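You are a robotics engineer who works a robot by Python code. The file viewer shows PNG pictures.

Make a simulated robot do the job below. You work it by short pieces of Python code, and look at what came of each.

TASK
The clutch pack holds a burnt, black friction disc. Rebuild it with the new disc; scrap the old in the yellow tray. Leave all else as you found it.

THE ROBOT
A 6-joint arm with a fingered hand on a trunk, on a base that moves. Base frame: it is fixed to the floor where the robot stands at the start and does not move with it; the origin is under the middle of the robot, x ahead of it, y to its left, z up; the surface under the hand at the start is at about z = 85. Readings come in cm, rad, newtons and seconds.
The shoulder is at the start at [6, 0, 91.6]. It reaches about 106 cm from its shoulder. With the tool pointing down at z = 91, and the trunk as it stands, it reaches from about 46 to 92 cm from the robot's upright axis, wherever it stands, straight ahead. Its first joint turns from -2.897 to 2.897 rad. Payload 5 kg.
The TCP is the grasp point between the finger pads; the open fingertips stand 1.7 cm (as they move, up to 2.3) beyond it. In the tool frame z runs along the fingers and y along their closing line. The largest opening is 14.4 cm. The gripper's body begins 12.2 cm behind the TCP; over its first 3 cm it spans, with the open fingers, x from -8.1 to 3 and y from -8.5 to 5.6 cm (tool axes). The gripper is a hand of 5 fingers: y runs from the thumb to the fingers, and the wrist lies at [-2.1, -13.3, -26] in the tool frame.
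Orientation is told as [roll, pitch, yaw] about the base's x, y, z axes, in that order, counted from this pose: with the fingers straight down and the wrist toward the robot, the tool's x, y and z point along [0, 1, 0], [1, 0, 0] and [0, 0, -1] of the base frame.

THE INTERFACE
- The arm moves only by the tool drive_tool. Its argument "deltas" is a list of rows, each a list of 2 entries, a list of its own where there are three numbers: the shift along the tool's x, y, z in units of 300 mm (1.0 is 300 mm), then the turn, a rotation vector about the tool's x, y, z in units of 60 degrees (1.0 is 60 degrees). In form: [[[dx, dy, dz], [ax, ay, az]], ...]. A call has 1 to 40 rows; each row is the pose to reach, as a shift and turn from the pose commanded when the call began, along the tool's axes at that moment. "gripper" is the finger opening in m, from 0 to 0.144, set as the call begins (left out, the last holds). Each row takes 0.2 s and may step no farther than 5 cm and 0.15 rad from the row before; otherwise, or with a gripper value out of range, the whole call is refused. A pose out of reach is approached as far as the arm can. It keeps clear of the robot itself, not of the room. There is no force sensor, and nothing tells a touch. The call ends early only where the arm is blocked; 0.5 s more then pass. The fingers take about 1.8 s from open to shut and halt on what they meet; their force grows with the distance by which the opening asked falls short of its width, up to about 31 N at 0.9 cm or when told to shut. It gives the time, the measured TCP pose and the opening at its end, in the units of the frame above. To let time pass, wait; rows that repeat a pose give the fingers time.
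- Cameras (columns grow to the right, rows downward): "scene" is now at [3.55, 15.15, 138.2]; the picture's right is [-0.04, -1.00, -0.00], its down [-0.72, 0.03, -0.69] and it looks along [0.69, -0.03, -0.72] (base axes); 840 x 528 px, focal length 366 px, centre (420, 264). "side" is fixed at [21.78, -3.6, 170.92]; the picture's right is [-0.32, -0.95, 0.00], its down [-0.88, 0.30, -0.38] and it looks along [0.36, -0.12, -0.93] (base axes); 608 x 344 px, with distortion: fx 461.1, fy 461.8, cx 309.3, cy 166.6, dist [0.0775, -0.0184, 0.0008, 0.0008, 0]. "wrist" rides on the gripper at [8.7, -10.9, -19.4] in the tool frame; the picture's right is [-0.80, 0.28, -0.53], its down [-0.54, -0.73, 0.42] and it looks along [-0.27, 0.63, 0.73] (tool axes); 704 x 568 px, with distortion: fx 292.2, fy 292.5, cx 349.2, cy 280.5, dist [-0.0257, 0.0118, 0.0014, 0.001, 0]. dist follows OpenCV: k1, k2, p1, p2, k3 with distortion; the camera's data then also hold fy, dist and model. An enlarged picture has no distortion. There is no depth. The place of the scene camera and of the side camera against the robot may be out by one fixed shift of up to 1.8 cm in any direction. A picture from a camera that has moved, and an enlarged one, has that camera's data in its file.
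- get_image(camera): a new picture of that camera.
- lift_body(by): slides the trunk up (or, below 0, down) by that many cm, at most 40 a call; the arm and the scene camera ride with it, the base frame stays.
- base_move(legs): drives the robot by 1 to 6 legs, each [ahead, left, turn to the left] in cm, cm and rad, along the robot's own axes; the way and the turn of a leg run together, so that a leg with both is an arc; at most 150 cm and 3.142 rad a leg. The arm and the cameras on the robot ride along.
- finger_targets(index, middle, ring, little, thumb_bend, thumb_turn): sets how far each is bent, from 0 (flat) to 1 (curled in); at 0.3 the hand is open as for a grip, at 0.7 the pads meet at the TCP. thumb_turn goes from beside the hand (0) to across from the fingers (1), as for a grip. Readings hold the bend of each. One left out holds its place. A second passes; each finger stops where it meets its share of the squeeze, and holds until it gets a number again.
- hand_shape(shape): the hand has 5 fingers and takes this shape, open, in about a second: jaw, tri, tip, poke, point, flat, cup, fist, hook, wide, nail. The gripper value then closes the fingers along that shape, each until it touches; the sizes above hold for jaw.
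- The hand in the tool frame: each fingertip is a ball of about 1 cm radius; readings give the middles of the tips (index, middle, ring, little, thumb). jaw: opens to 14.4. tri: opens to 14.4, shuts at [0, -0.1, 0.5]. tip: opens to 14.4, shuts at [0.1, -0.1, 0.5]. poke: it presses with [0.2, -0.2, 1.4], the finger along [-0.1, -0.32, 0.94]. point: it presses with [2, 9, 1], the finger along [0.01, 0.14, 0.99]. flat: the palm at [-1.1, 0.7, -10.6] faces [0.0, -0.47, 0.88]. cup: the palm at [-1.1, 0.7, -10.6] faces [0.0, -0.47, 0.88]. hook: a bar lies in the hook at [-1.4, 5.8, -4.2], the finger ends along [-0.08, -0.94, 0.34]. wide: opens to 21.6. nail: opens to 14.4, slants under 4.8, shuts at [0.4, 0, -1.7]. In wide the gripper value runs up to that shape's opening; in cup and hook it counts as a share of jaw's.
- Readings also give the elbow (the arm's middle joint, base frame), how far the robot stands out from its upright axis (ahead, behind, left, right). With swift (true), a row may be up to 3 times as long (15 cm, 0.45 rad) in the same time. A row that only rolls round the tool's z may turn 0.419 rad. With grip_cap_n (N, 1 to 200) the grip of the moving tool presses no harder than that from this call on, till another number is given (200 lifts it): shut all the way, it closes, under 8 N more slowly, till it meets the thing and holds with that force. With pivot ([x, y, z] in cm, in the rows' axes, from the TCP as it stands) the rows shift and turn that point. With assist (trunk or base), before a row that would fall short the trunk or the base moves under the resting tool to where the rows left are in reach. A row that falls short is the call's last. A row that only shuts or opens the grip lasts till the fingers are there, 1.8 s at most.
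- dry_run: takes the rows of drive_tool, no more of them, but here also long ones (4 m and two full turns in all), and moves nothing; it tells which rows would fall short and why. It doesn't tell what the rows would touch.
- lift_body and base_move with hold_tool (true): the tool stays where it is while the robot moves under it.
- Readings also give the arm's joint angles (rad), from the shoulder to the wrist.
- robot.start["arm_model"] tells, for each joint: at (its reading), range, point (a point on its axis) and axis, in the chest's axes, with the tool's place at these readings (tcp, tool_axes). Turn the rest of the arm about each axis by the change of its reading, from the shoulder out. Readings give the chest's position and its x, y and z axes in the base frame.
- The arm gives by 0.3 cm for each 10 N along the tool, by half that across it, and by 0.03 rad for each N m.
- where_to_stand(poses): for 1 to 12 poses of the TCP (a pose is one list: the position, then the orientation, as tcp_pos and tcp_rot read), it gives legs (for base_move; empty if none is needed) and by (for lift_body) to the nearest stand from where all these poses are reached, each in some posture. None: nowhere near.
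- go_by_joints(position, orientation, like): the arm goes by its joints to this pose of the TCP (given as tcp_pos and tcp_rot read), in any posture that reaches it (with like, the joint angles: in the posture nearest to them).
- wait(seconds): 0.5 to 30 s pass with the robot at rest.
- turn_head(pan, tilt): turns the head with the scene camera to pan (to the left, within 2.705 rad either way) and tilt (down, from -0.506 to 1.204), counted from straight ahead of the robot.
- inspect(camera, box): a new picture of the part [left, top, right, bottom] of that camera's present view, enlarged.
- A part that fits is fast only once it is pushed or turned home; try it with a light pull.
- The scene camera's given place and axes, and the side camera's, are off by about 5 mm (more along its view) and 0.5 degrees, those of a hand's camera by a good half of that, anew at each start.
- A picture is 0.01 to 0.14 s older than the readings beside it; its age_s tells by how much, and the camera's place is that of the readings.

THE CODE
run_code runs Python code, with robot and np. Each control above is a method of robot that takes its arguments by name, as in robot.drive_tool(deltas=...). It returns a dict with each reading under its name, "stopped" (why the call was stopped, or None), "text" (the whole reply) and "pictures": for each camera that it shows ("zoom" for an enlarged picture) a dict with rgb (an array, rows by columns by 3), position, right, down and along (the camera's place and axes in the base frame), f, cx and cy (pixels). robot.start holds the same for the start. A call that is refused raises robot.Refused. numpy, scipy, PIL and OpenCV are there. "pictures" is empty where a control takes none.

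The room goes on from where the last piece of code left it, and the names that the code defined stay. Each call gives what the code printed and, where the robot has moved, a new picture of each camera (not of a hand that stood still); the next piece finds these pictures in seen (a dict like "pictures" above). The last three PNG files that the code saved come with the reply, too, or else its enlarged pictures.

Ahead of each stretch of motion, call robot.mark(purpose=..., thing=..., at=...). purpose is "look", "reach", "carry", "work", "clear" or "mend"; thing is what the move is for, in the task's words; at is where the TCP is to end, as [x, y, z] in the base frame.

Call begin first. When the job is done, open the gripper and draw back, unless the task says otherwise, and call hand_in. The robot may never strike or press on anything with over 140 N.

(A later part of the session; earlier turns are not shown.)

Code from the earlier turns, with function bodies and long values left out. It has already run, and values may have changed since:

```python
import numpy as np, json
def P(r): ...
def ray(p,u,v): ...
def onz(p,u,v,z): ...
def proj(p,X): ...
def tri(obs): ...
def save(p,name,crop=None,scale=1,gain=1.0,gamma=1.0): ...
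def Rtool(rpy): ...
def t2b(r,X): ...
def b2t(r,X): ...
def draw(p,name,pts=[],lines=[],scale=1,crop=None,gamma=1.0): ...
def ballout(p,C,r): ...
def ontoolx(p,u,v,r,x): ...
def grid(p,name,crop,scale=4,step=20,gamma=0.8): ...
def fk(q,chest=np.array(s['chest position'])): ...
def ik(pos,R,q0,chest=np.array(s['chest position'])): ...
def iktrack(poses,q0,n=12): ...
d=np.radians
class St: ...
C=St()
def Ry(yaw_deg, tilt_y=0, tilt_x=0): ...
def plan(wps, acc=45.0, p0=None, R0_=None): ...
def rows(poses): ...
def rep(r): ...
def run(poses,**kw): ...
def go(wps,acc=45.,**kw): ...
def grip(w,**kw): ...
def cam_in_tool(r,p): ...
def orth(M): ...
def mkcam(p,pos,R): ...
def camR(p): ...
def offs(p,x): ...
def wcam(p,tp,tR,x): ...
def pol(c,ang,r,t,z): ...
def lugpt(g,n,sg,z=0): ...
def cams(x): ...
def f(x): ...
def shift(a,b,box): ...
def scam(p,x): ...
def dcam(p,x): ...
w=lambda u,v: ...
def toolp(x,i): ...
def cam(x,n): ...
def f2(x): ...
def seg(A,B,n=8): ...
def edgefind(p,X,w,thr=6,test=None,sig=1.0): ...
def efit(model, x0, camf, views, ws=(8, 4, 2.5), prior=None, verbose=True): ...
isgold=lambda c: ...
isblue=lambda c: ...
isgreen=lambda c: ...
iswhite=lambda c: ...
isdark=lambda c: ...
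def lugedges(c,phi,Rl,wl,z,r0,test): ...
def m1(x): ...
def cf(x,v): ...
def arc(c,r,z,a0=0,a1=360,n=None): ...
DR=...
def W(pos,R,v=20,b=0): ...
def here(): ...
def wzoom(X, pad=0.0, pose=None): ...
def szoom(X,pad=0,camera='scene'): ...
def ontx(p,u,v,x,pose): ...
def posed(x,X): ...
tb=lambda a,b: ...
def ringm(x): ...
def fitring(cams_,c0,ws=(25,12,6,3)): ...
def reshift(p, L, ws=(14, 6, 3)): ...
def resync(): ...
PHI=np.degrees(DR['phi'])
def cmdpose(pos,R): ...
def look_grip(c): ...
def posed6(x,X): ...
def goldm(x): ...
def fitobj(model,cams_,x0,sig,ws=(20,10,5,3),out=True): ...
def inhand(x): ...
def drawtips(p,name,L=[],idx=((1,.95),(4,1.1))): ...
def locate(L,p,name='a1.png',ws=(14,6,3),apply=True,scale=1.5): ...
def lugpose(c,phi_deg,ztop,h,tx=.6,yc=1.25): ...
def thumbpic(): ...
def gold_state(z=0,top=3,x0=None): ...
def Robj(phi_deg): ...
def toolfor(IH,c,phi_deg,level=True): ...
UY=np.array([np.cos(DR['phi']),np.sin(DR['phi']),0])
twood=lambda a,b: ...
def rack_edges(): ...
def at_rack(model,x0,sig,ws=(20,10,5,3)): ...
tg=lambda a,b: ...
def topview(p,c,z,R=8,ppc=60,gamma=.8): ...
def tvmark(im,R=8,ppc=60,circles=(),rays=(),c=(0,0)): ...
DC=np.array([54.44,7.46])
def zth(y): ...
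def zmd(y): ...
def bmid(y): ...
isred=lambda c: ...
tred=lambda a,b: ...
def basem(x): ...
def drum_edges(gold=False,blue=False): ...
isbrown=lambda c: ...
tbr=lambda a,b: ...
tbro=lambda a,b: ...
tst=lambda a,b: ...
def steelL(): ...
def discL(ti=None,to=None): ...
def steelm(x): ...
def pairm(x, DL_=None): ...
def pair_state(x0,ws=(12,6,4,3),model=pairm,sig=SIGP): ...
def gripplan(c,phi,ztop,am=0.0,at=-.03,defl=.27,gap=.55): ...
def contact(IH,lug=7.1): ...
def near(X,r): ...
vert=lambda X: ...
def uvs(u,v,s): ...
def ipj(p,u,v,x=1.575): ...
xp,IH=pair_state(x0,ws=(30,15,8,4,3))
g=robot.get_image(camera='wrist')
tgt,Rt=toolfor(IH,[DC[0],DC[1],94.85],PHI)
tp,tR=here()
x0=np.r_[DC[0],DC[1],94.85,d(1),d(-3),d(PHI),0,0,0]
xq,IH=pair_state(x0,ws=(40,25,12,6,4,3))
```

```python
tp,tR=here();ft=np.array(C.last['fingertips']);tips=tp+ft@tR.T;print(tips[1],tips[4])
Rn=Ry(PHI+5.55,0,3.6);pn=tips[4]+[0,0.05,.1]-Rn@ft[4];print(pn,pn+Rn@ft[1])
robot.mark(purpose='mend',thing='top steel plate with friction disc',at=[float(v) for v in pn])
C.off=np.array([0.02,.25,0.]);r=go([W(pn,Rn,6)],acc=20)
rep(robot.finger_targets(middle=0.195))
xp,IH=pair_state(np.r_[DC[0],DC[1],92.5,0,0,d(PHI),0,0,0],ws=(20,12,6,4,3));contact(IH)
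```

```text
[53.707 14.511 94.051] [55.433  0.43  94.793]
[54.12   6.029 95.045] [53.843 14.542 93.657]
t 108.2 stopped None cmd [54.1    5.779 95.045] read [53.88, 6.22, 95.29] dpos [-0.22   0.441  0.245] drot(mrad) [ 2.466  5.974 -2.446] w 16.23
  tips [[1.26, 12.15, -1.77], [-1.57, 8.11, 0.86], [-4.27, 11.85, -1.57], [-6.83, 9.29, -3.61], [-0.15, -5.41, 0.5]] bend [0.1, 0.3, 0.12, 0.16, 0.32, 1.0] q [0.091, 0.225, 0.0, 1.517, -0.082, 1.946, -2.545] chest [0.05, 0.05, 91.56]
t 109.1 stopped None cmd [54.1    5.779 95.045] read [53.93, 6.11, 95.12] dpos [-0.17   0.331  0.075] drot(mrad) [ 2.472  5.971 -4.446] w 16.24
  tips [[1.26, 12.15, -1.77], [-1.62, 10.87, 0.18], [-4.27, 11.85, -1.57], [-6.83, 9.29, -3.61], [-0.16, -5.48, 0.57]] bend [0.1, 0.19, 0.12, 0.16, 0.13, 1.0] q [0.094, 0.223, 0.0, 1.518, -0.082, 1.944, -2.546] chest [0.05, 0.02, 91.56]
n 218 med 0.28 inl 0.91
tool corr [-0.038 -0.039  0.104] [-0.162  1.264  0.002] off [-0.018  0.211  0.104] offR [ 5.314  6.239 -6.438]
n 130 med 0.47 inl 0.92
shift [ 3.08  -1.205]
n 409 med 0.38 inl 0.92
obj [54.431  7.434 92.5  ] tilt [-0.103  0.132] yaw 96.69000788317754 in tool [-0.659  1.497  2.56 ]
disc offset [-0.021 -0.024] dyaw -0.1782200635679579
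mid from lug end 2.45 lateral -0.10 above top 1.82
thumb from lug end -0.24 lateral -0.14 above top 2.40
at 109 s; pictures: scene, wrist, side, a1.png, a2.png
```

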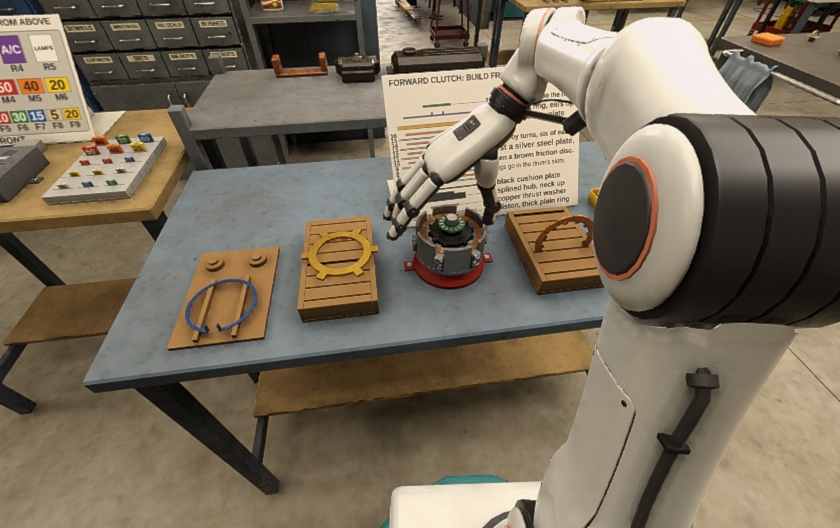

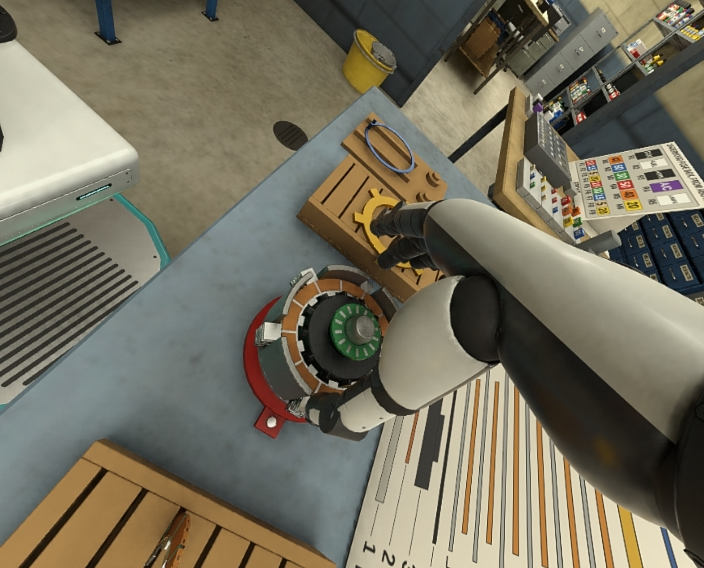

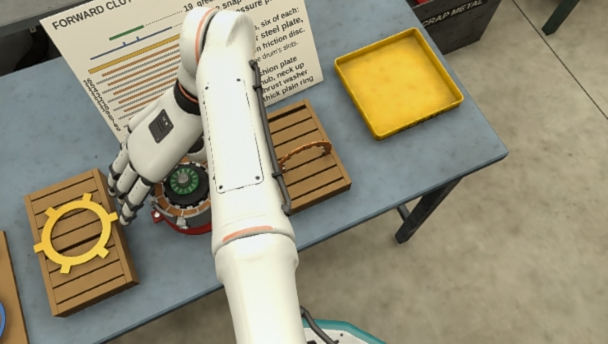

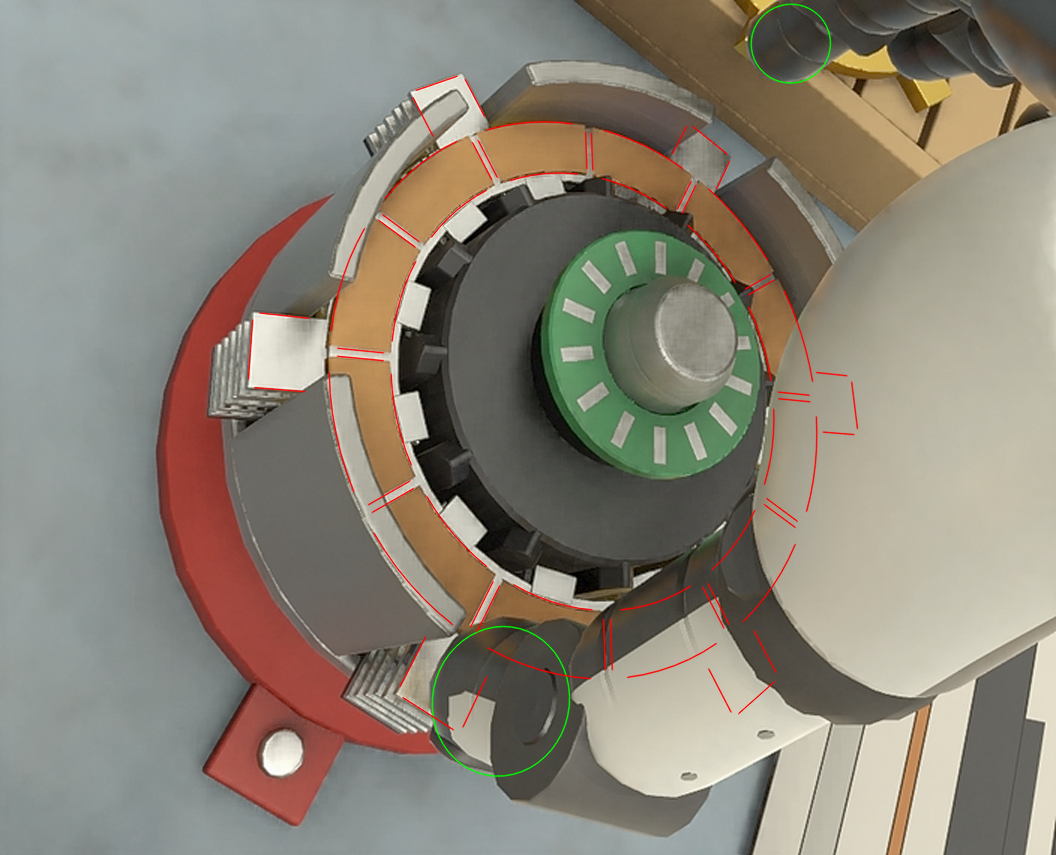

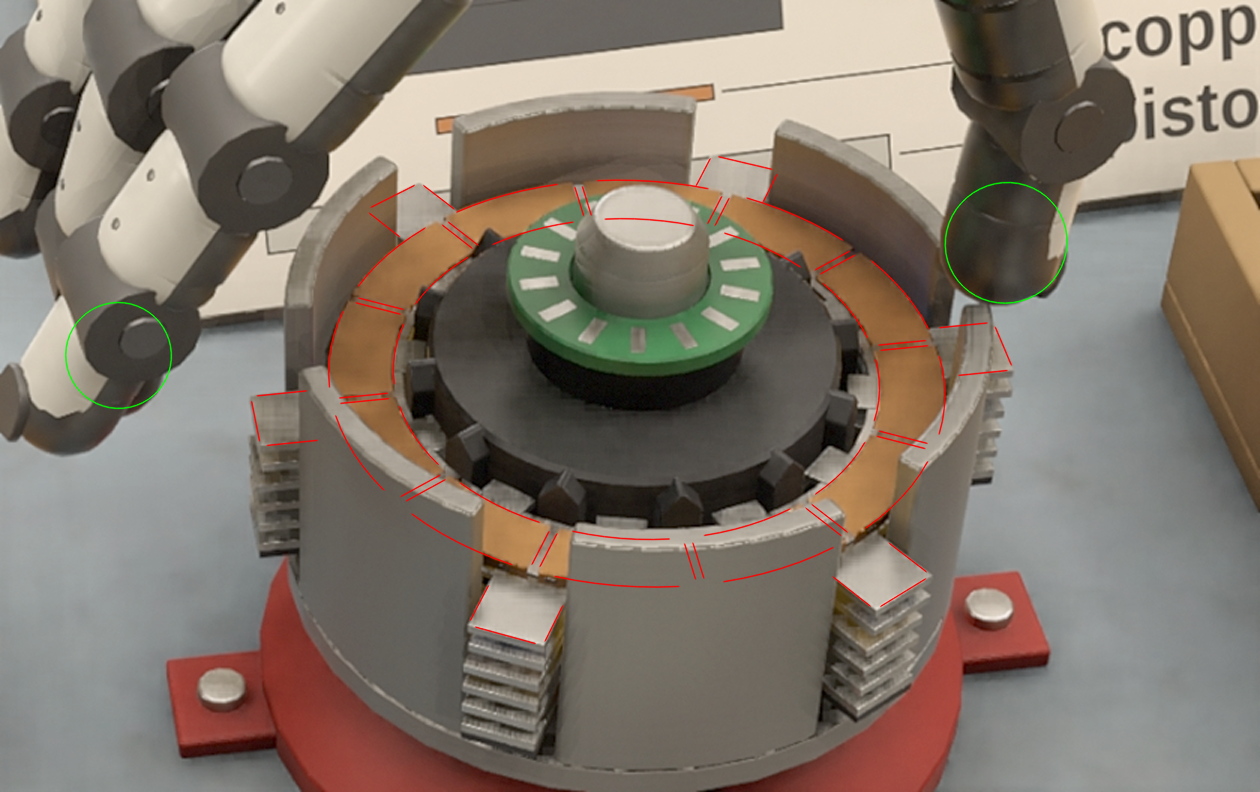

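```python
DC=np.array([54.44,7.48])
def lugpose(c,phi_deg,ztop,h,tx=0,yc=1.25,xc=-.87):
    Rf=Ry(phi_deg+5.5,0,tx)
    # plate centre (top face) at tool x=xc, y=yc; the TCP stands h above the top
    ex,ey=Rf[:,0].copy(),Rf[:,1].copy();ex[2]=0;ey[2]=0
    return np.array([c[0],c[1],ztop+h])-ex*xc-ey*yc,Rf
def approach(c,phi,ztop,yt,h=.15,tx=-.68,xc=-.87,over=2.7):
    k=np.tan(d(5.5));y0=yt+7.05
    at=lambda yc:lugpose(c,phi,ztop,h,tx,yc,xc-k*(yc-y0))
    return at(yt+8.55),at(yt+8.17),at(y0)
yt=-5.48;ztop=92.49
(pre,R),(tch,_),(fin,_)=approach(DC,PHI,ztop,yt)
print(pre,tch,fin,(fin-tch)/np.linalg.norm(fin-tch),UY)
robot.mark(purpose='reach',thing='top steel plate with friction disc',at=[float(v) for v in fin])
C.off=np.array([-.06,.13,.08])
r=go([W(pre+[0,-.1,2.7],R,10,1.0),W(pre+[0,0,.1],R,8,.25),W(tch,R,3)],acc=30)
xp,IH=pair_state(np.r_[xp[:6],0,0,0]);contact(IH)
```

```text
[54.095  4.265 92.64 ] [54.051  4.645 92.64 ] [53.92   5.762 92.64 ] [-0.116  0.993  0.   ] [-0.116  0.993  0.   ]
t 110.4 stopped None cmd [54.111  4.515 92.56 ] read [53.9, 4.7, 92.78] dpos [-0.211  0.185  0.22 ] drot(mrad) [-3.362  4.334 -0.453] w 16.28
  tips [[1.26, 12.15, -1.77], [-1.49, 10.81, -0.1], [-4.27, 11.85, -1.57], [-6.83, 9.29, -3.61], [-0.16, -5.48, 0.57]] bend [0.1, 0.19, 0.12, 0.16, 0.12, 1.0] q [0.15, 0.251, 0.0, 1.562, -0.028, 1.936, -2.637] chest [0.05, 0.02, 91.56]
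n 131 med 0.16 inl 0.91
tool corr [-0.039  0.117  0.025] [0.971 0.287 0.001] off [-0.099  0.247  0.105] offR [ 0.613  3.626 -2.446]
n 35 med 0.58 inl 0.97
shift [ 3.575 -1.584]
n 336 med 0.36 inl 0.92
obj [54.383  7.512 92.511] tilt [-0.059  0.163] yaw 96.74355893538119 in tool [-0.952  2.605  0.173]
disc offset [-0.018 -0.033] dyaw -0.2265158392683084
mid from lug end 1.12 lateral 0.27 above top 0.33
thumb from lug end 1.02 lateral -0.01 above top -0.46
at 110 s; pictures: scene, wrist, side, a1.png, a2.png
```

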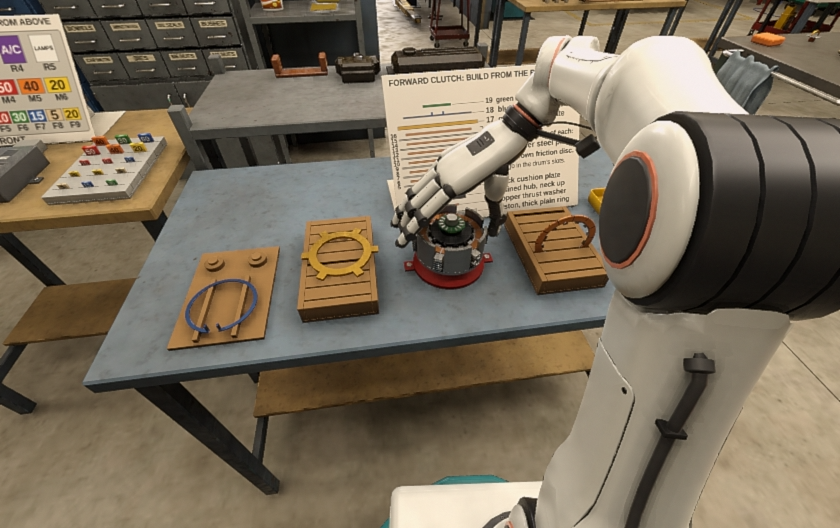

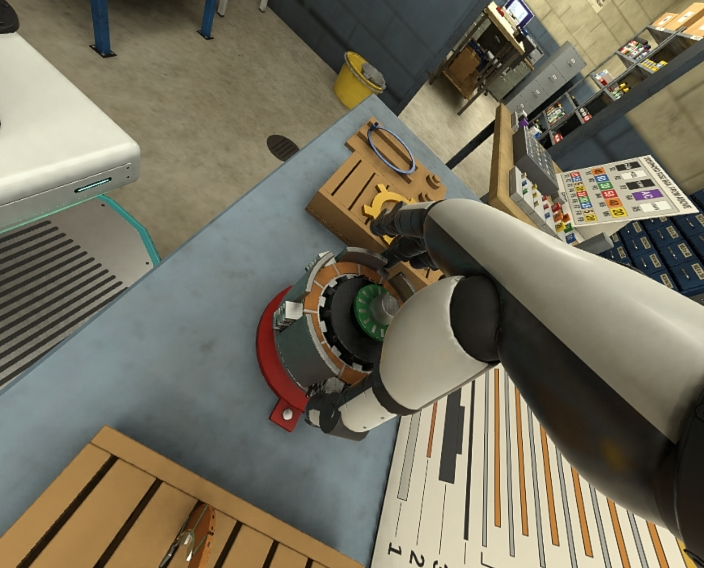

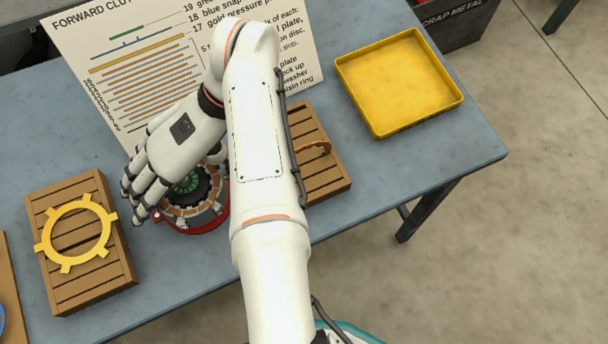

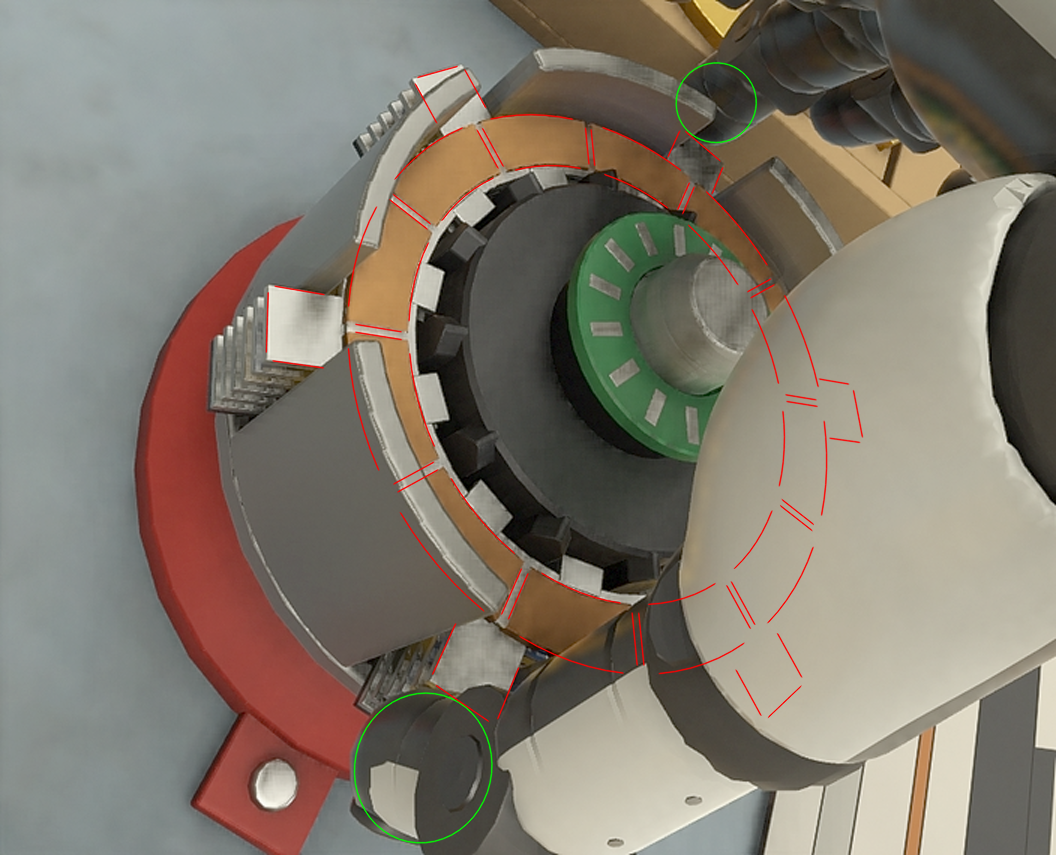

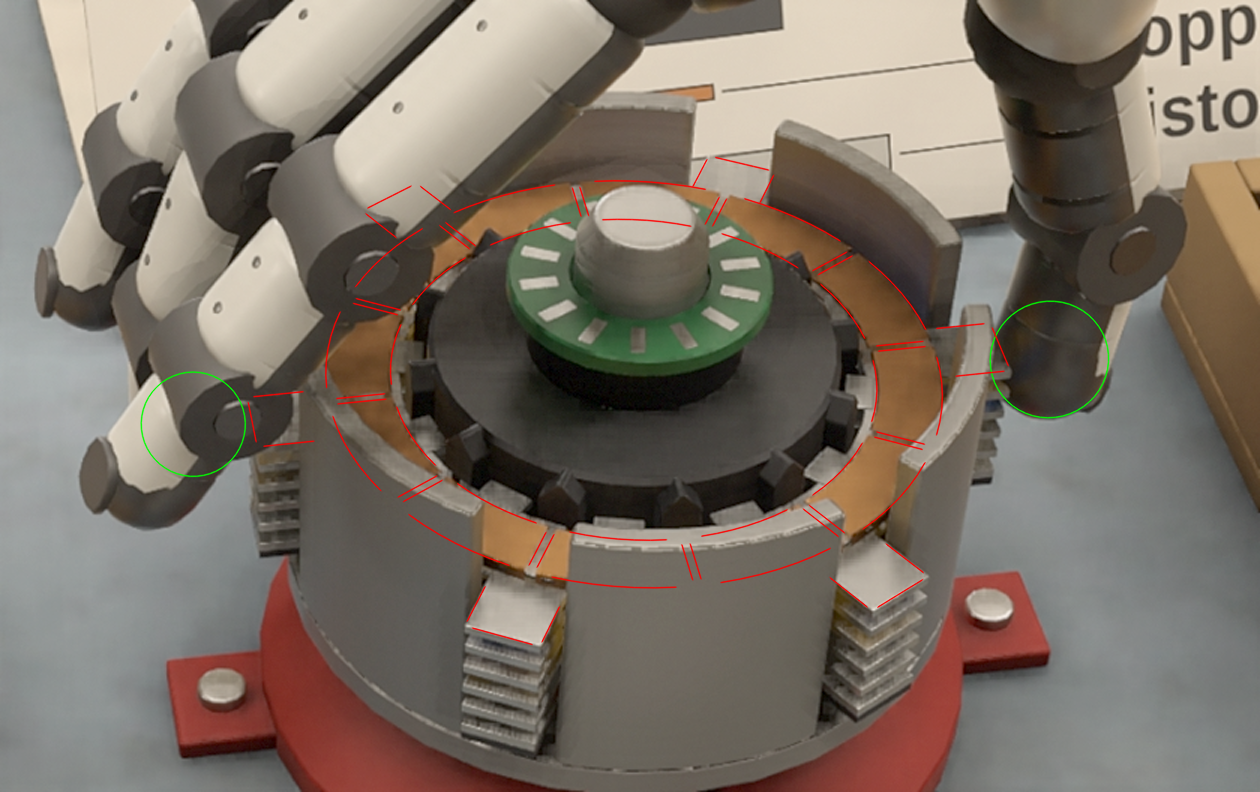

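```python
rep(robot.finger_targets(middle=0.318))
dv=np.array([-.16,1.07,0])
r=run([(C.p+dv*s,C.R) for s in(.4,.8,1.0,1.0)])
xp,IH=pair_state(np.r_[xp[:6],0,0,0]);contact(IH)
```

```text
t 111.4 stopped None cmd [54.111  4.515 92.56 ] read [53.78, 5.04, 92.91] dpos [-0.331  0.525  0.35 ] drot(mrad) [0.755 4.225 1.551] w 16.47
  tips [[1.26, 12.15, -1.77], [-1.59, 9.44, 0.51], [-4.27, 11.85, -1.57], [-6.83, 9.29, -3.61], [-0.1, -5.69, 0.55]] bend [0.1, 0.25, 0.12, 0.16, 0.11, 1.0] q [0.148, 0.251, 0.0, 1.562, -0.023, 1.937, -2.637] chest [0.07, 0.08, 91.6]
t 112.3 stopped None cmd [53.951  5.585 92.56 ] read [53.84, 5.74, 92.76] dpos [-0.111  0.155  0.2  ] drot(mrad) [-2.279 -0.545 -2.474] w 16.82
  tips [[1.26, 12.15, -1.77], [-1.61, 9.2, 0.69], [-4.27, 11.85, -1.57], [-6.83, 9.29, -3.61], [0.04, -6.09, 0.36]] bend [0.1, 0.26, 0.12, 0.16, 0.07, 1.0] q [0.133, 0.246, 0.0, 1.569, -0.014, 1.918, -2.616] chest [0.12, 0.05, 91.58]
n 165 med 0.36 inl 0.93
tool corr [ 0.177 -0.134 -0.083] [-0.577  7.725 -0.03 ] off [0.078 0.114 0.022] offR [ 0.127  6.185 -4.508]
n 46 med 0.53 inl 0.98
shift [ 2.807 -1.576]
n 359 med 0.47 inl 0.91
obj [54.479  7.532 92.487] tilt [0.008 0.202] yaw 96.53840133065118 in tool [-0.829  1.695  0.106]
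disc offset [-0.011  0.04 ] dyaw -0.0027278334696182946
mid from lug end 0.45 lateral -0.03 above top -0.54
thumb from lug end 0.73 lateral 0.09 above top -0.30
at 112 s; pictures: scene, wrist, side, a1.png, a2.png
```

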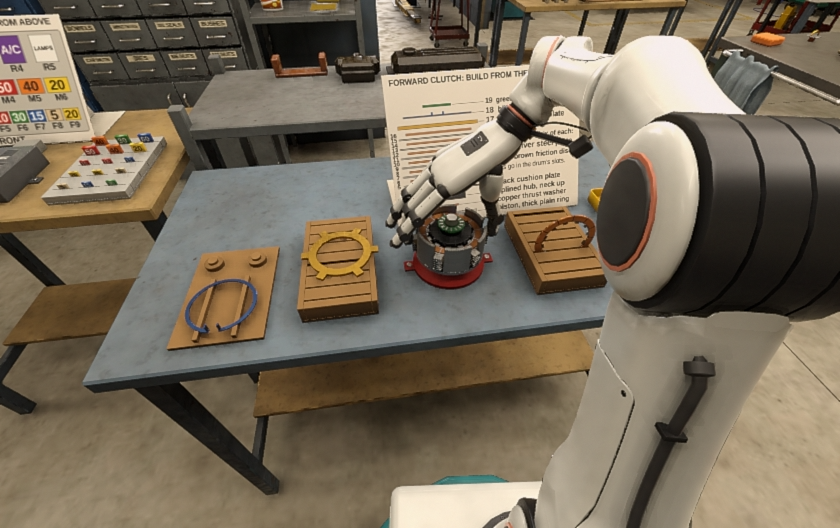

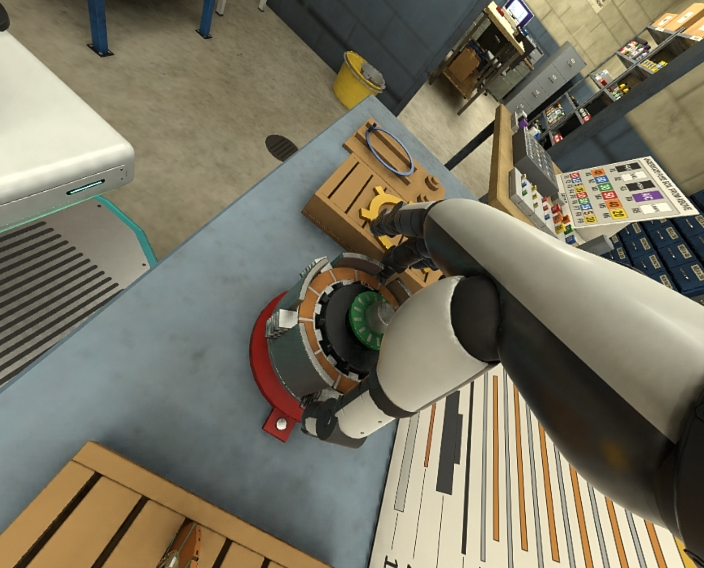

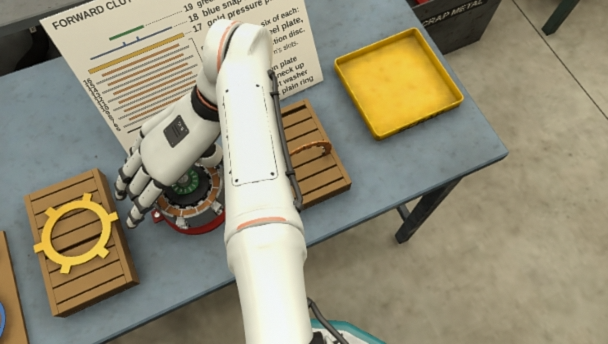

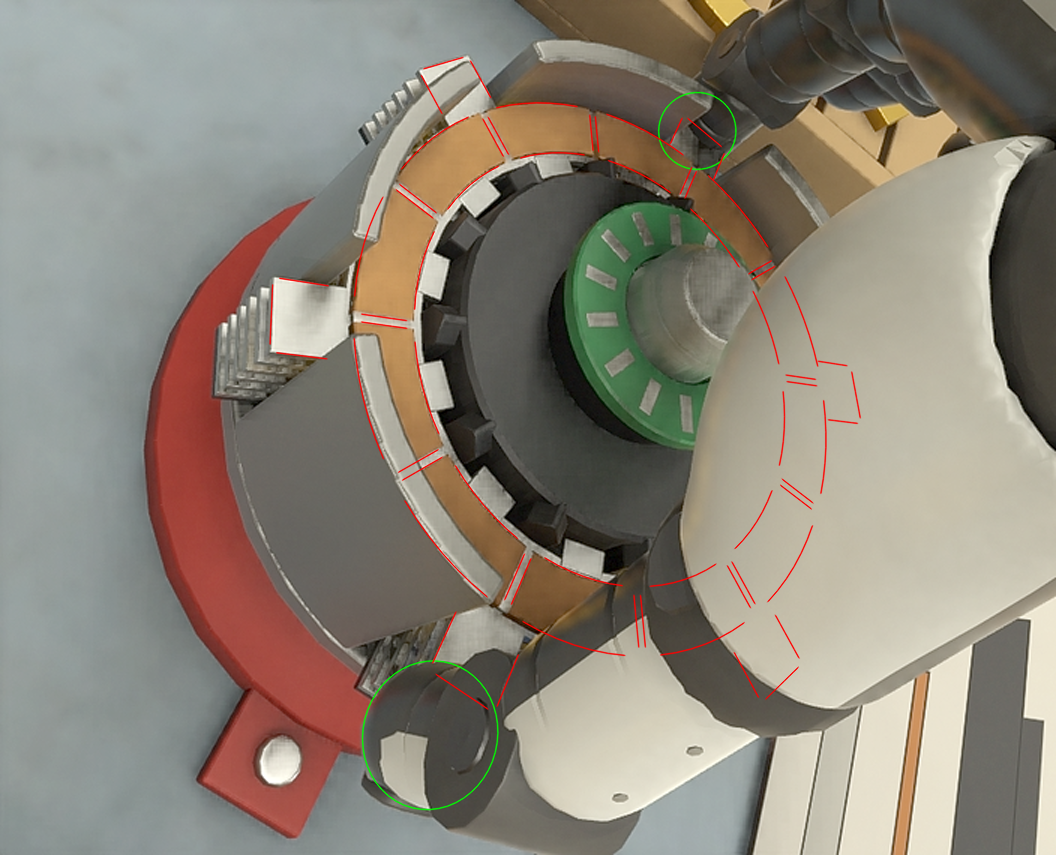

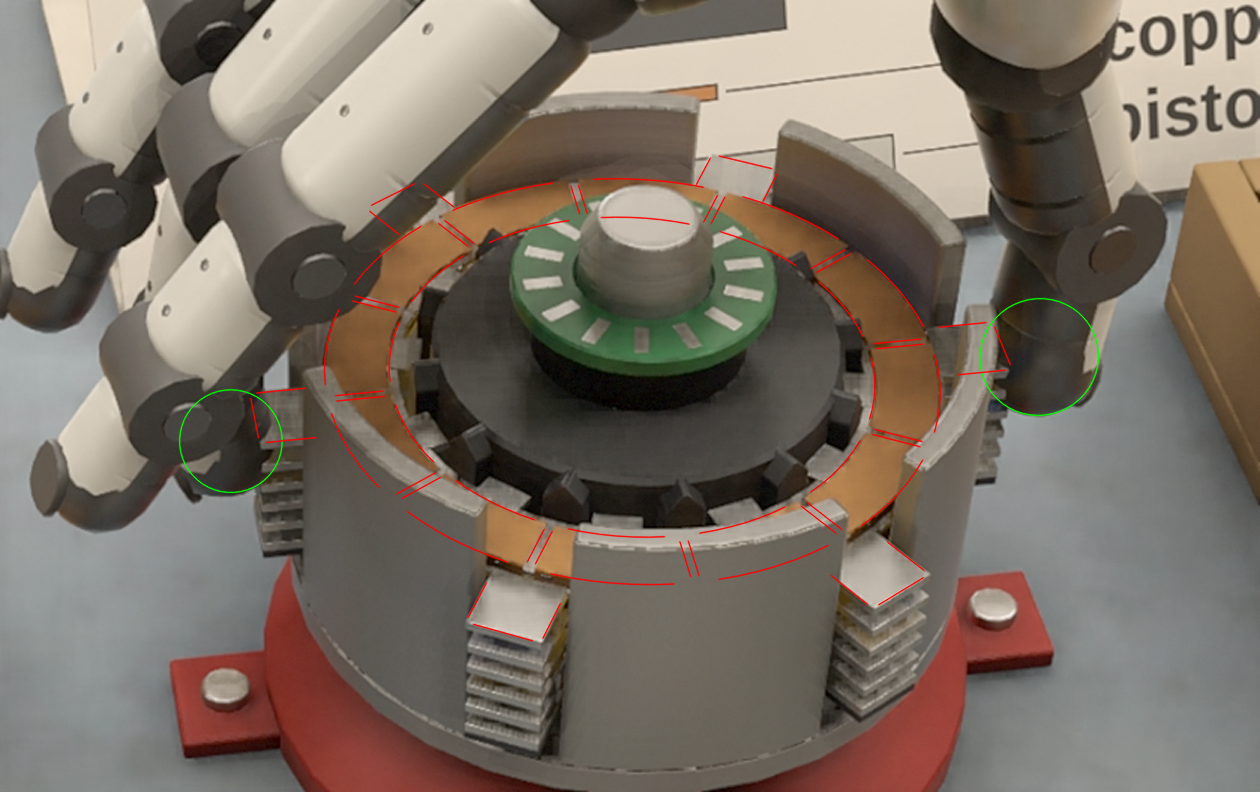

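```python
tp,tR=here()
robot.mark(purpose='carry',thing='top steel plate with friction disc',at=[float(v) for v in tp+[0,0,3.5]])
r=run([(C.p+[-.04,-.10,.2],C.R),(C.p+[-.04,-.11,.55],C.R)])
x0=np.r_[xp[:6],0,0,0];x0[2]+=.4
xp,IH=pair_state(x0,ws=(20,10,6,4,3));contact(IH)
p1=szoom(np.r_[arc(DR['c'],7.3,-4.5,140,230),arc(DR['c'],7.3,0.5,140,230)],0);save(p1,'a3.png',gamma=.7,scale=1.3)
```

```text
t 113.0 stopped None cmd [53.911  5.475 93.11 ] read [53.83, 5.7, 93.24] dpos [-0.081  0.225  0.13 ] drot(mrad) [-2.712  1.405 -0.465] w 16.78
  tips [[1.26, 12.15, -1.77], [-1.61, 9.2, 0.69], [-4.27, 11.85, -1.57], [-6.83, 9.29, -3.61], [-0.04, -6.03, 0.51]] bend [0.1, 0.26, 0.12, 0.16, 0.08, 1.0] q [0.134, 0.241, 0.0, 1.564, -0.021, 1.932, -2.618] chest [0.13, 0.07, 91.58]
n 169 med 0.32 inl 0.91
tool corr [-0.118  0.06   0.033] [1.474 2.84  0.033] off [-0.04   0.174  0.056] offR [ 1.759  3.25  -2.432]
n 41 med 0.28 inl 0.98
shift [ 4.243 -1.617]
n 380 med 0.37 inl 0.93
obj [54.381  7.588 92.707] tilt [0.157 1.25 ] yaw 96.68271669857563 in tool [-0.913  1.782  0.474]
disc offset [ 0.001 -0.014] dyaw -0.042031747144473615
mid from lug end 0.35 lateral 0.04 above top -0.20
thumb from lug end 0.76 lateral 0.09 above top -0.06
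at 113 s; pictures: scene, wrist, side, a1.png, a2.png, a3.png
```

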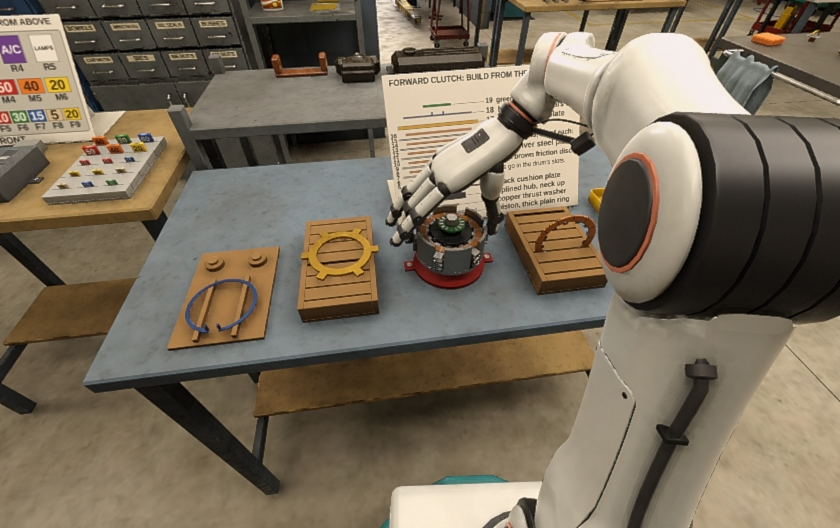

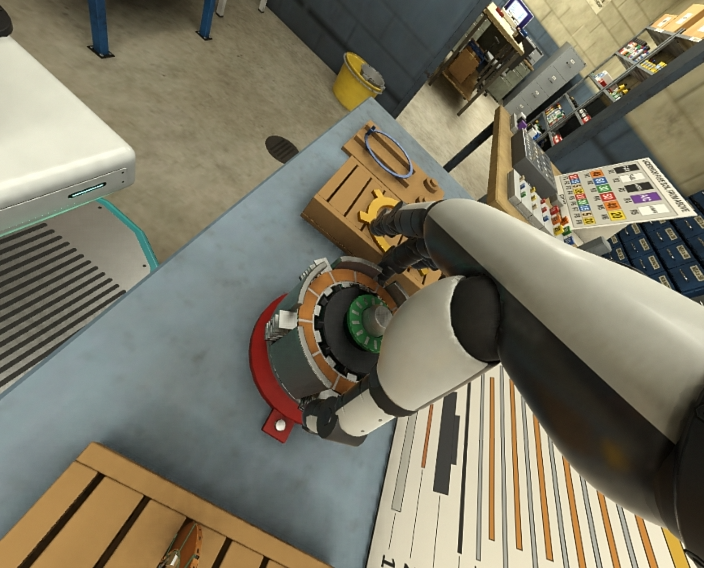

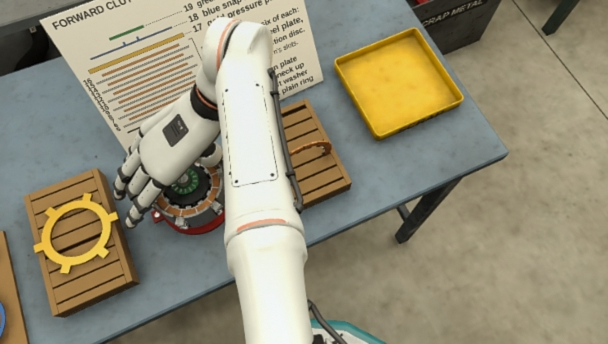

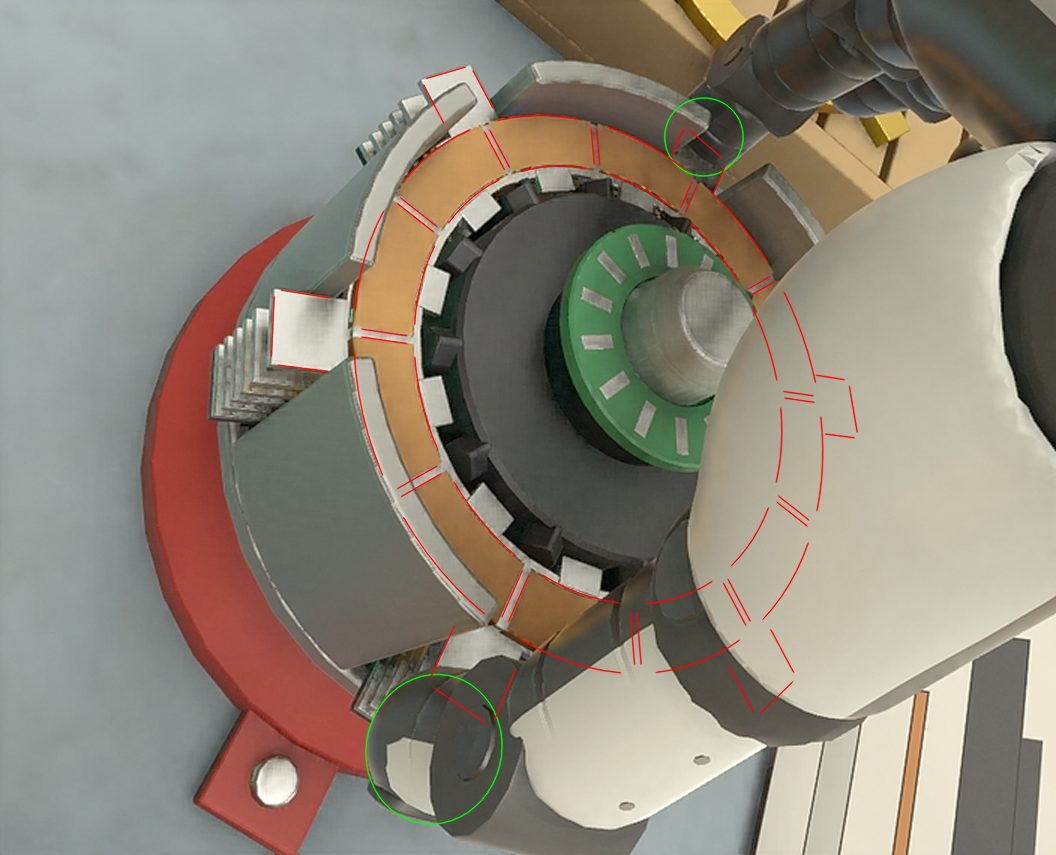

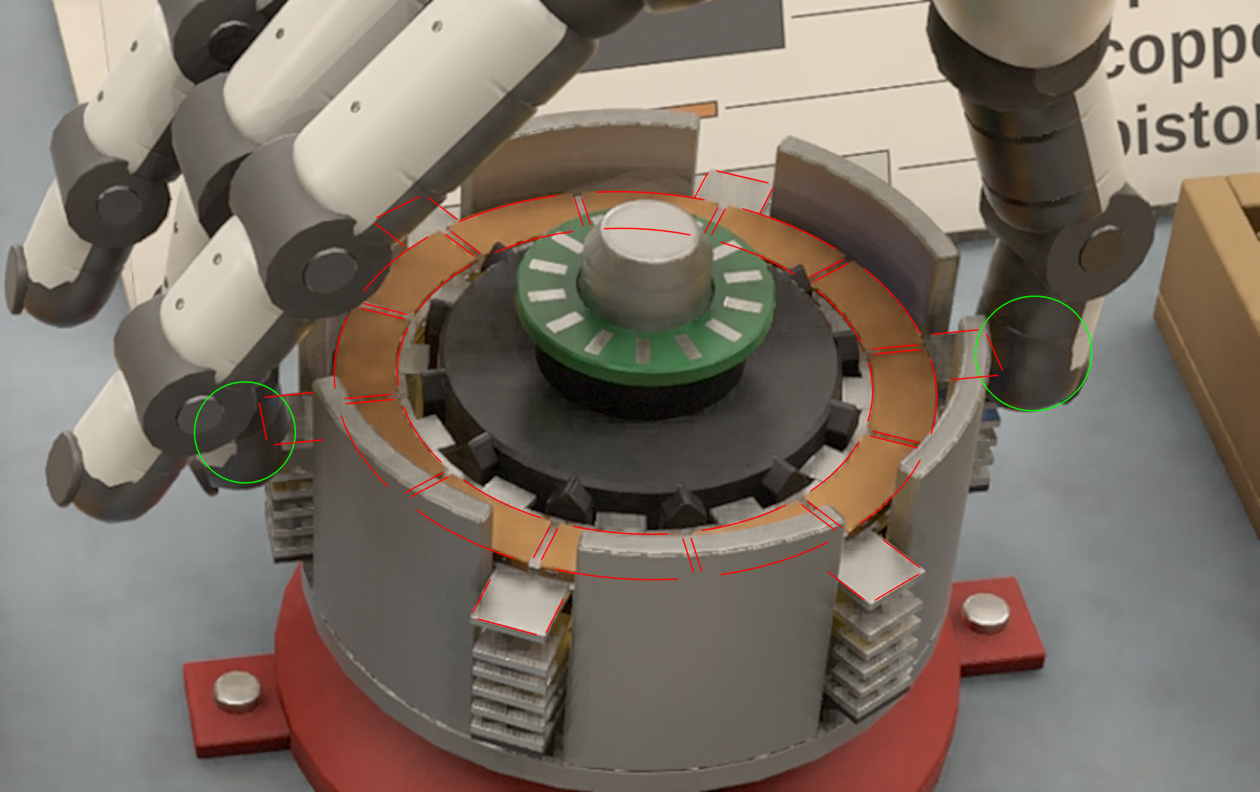

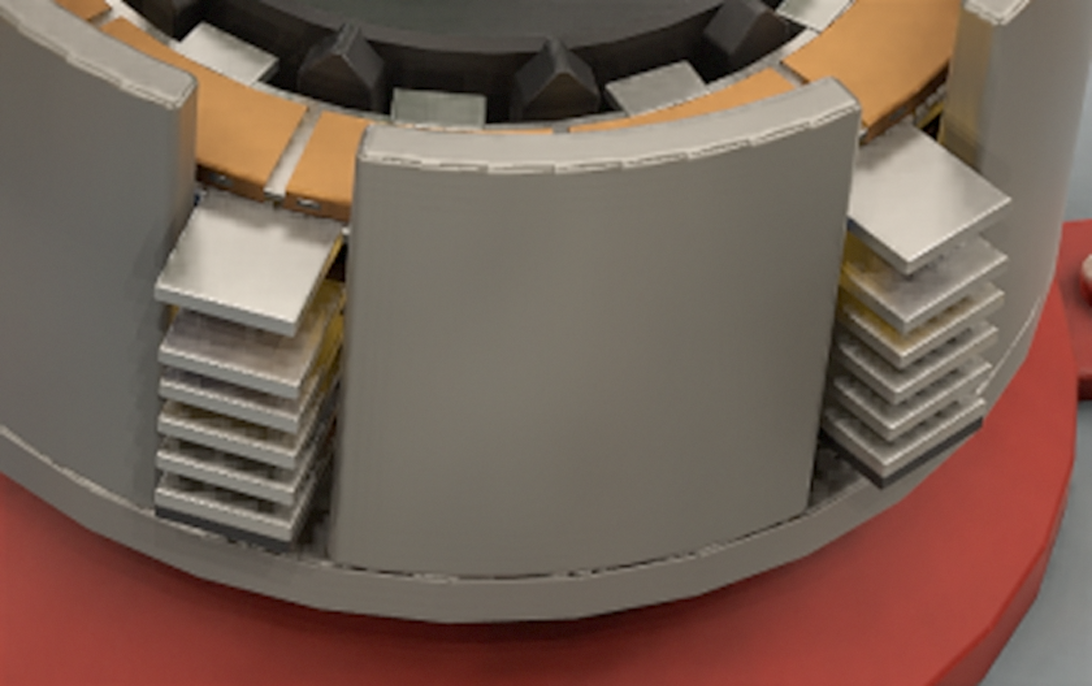

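```python
r=run([(C.p+[.06,-.17,.08],C.R),(C.p+[.06,-.19,.3],C.R),(C.p+[.06,-.19,.6],C.R)])
x0=np.r_[xp[:6],0,0,0];x0[2]+=.5
xp,IH=pair_state(x0,ws=(20,10,6,4,3));contact(IH)
```

```text
t 113.8 stopped None cmd [53.971  5.285 93.71 ] read [53.84, 5.44, 93.88] dpos [-0.131  0.155  0.17 ] drot(mrad) [-2.712  1.405 -0.465] w 16.74
  tips [[1.26, 12.15, -1.77], [-1.61, 9.2, 0.69], [-4.27, 11.85, -1.57], [-6.83, 9.29, -3.61], [-0.04, -6.03, 0.51]] bend [0.1, 0.26, 0.12, 0.16, 0.08, 1.0] q [0.138, 0.241, 0.0, 1.55, -0.033, 1.953, -2.623] chest [0.12, 0.07, 91.58]
n 176 med 0.33 inl 0.92
tool corr [ 0.047  0.008 -0.079] [ 0.309  5.317 -0.06 ] off [ 0.007  0.182 -0.024] offR [ 0.592  5.725 -2.526]
n 52 med 0.33 inl 0.96
shift [ 4.185 -1.473]
n 431 med 0.47 inl 0.86
obj [54.463  7.37  93.276] tilt [ 0.688 -0.946] yaw 96.56385417801408 in tool [-0.882  1.752  0.423]
disc offset [-0.007 -0.004] dyaw 0.05667845831270094
mid from lug end 0.38 lateral 0.04 above top -0.29
thumb from lug end 0.73 lateral 0.05 above top -0.06
at 114 s; pictures: scene, wrist, side, a1.png, a2.png
```

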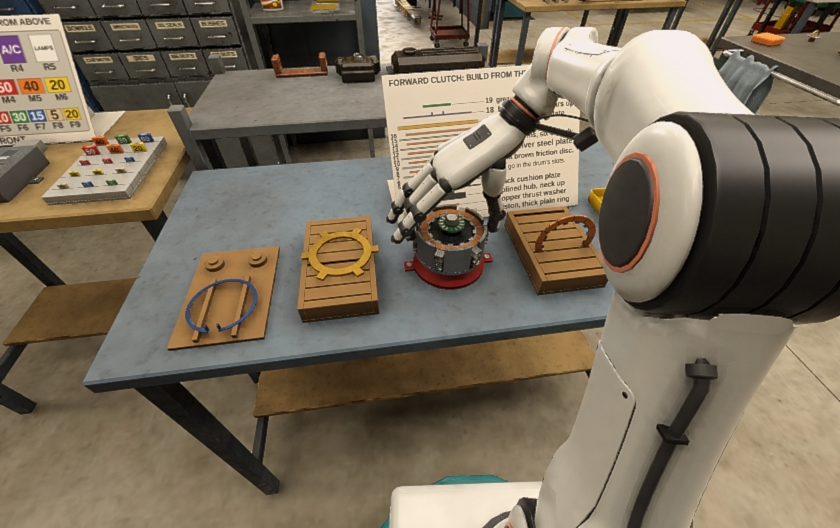

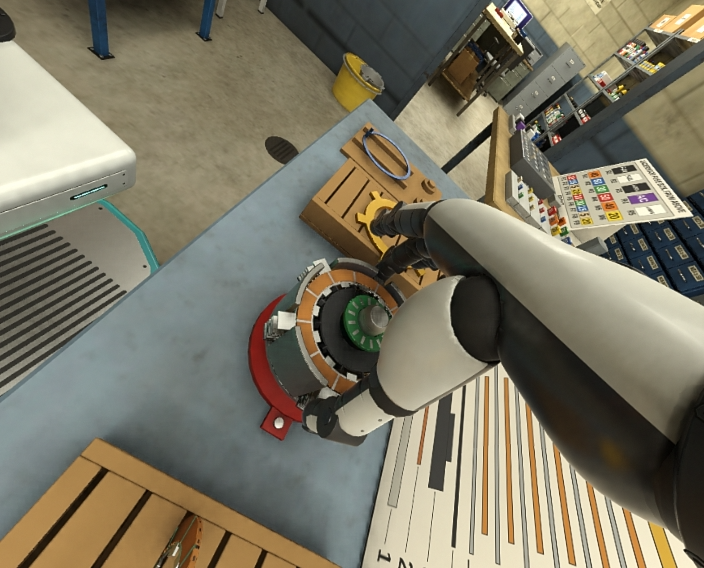

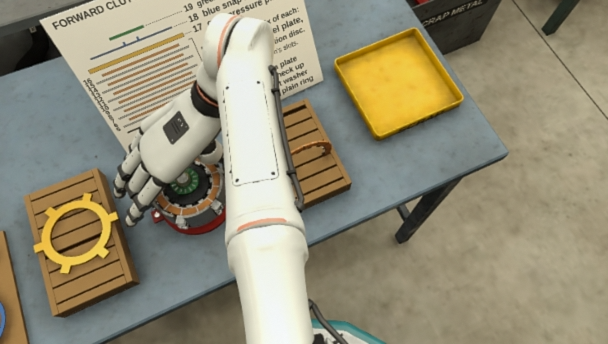

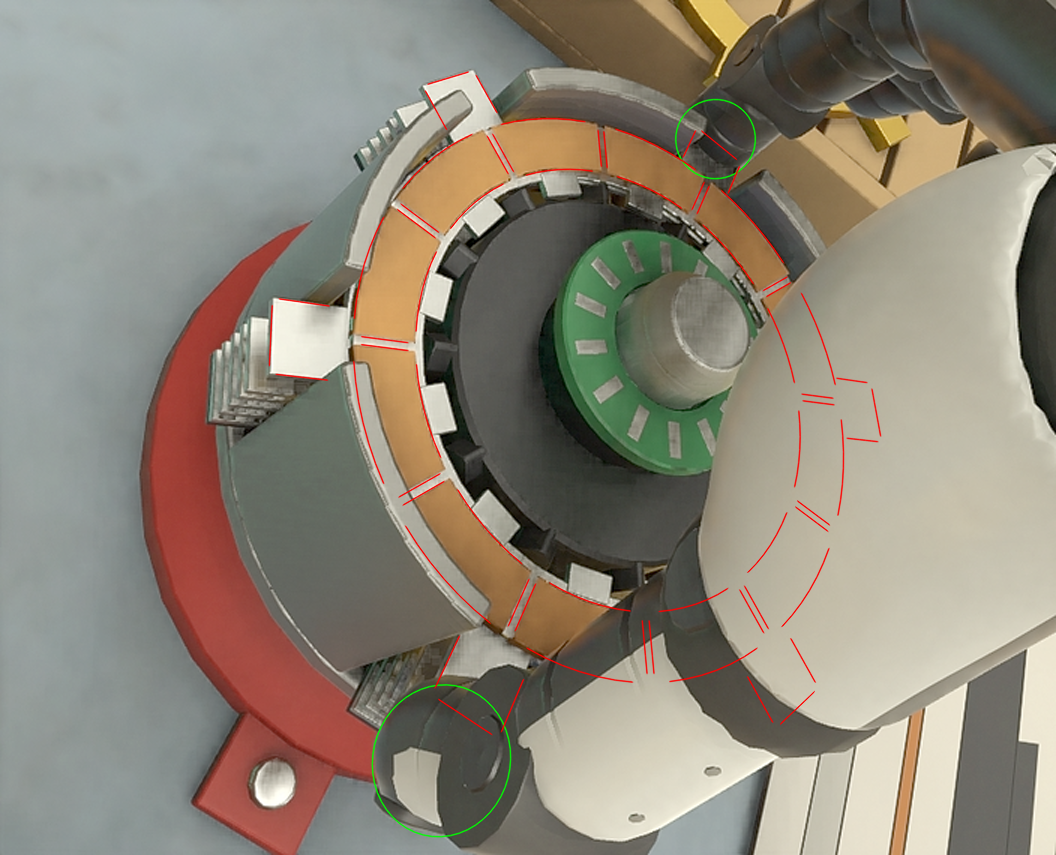

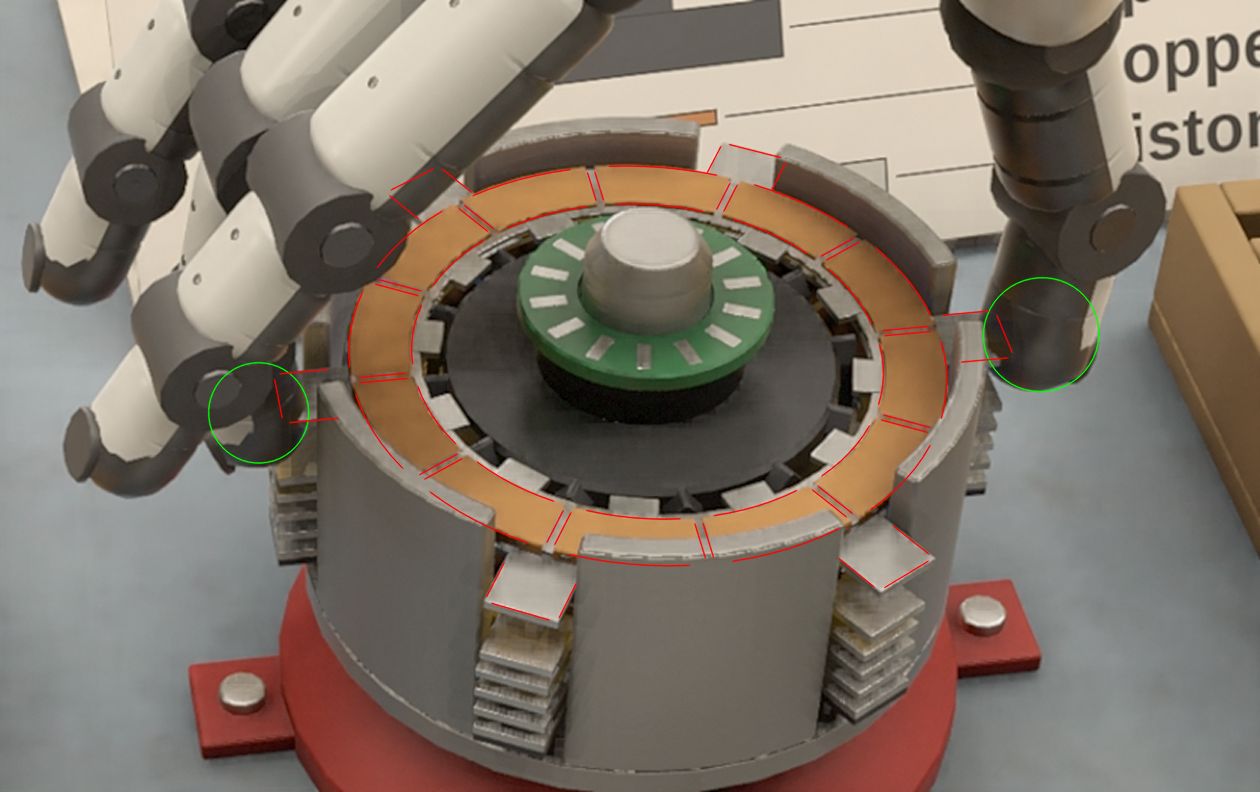

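```python
r=run([(C.p+[-.02,.09,.2],C.R),(C.p+[-.02,.11,.7],C.R),(C.p+[-.02,.11,1.3],C.R),(C.p+[-.02,.11,1.7],C.R)])
x0=np.r_[xp[:6],0,0,0];x0[2]+=1.7;x0[1]+=.1
xp,IH=pair_state(x0,ws=(30,15,8,4,3));contact(IH)
```

```text
t 114.9 stopped None cmd [53.951  5.395 95.41 ] read [53.95, 5.56, 95.54] dpos [-0.001  0.165  0.13 ] drot(mrad) [-2.279 -0.548 -0.474] w 16.75
  tips [[1.26, 12.15, -1.77], [-1.6, 9.11, 0.69], [-4.27, 11.85, -1.57], [-6.83, 9.29, -3.61], [-0.04, -6.03, 0.51]] bend [0.1, 0.26, 0.12, 0.16, 0.08, 1.0] q [0.136, 0.236, 0.0, 1.515, -0.056, 1.998, -2.625] chest [0.12, 0.06, 91.58]
n 204 med 0.3 inl 0.93
tool corr [ 0.004 -0.102  0.109] [ 1.677  3.631 -0.015] off [0.011 0.08  0.085] offR [ 2.393  2.089 -2.493]
n 61 med 0.4 inl 0.9
shift [ 2.722 -1.19 ]
n 480 med 0.41 inl 0.88
obj [54.451  7.4   95.023] tilt [0.328 3.793] yaw 96.68596327685268 in tool [-0.89   1.772  0.489]
disc offset [-0.009  0.003] dyaw 0.04022603168794768
mid from lug end 0.27 lateral 0.01 above top -0.24
thumb from lug end 0.75 lateral 0.07 above top 0.01
at 115 s; pictures: scene, wrist, side, a1.png, a2.png
```

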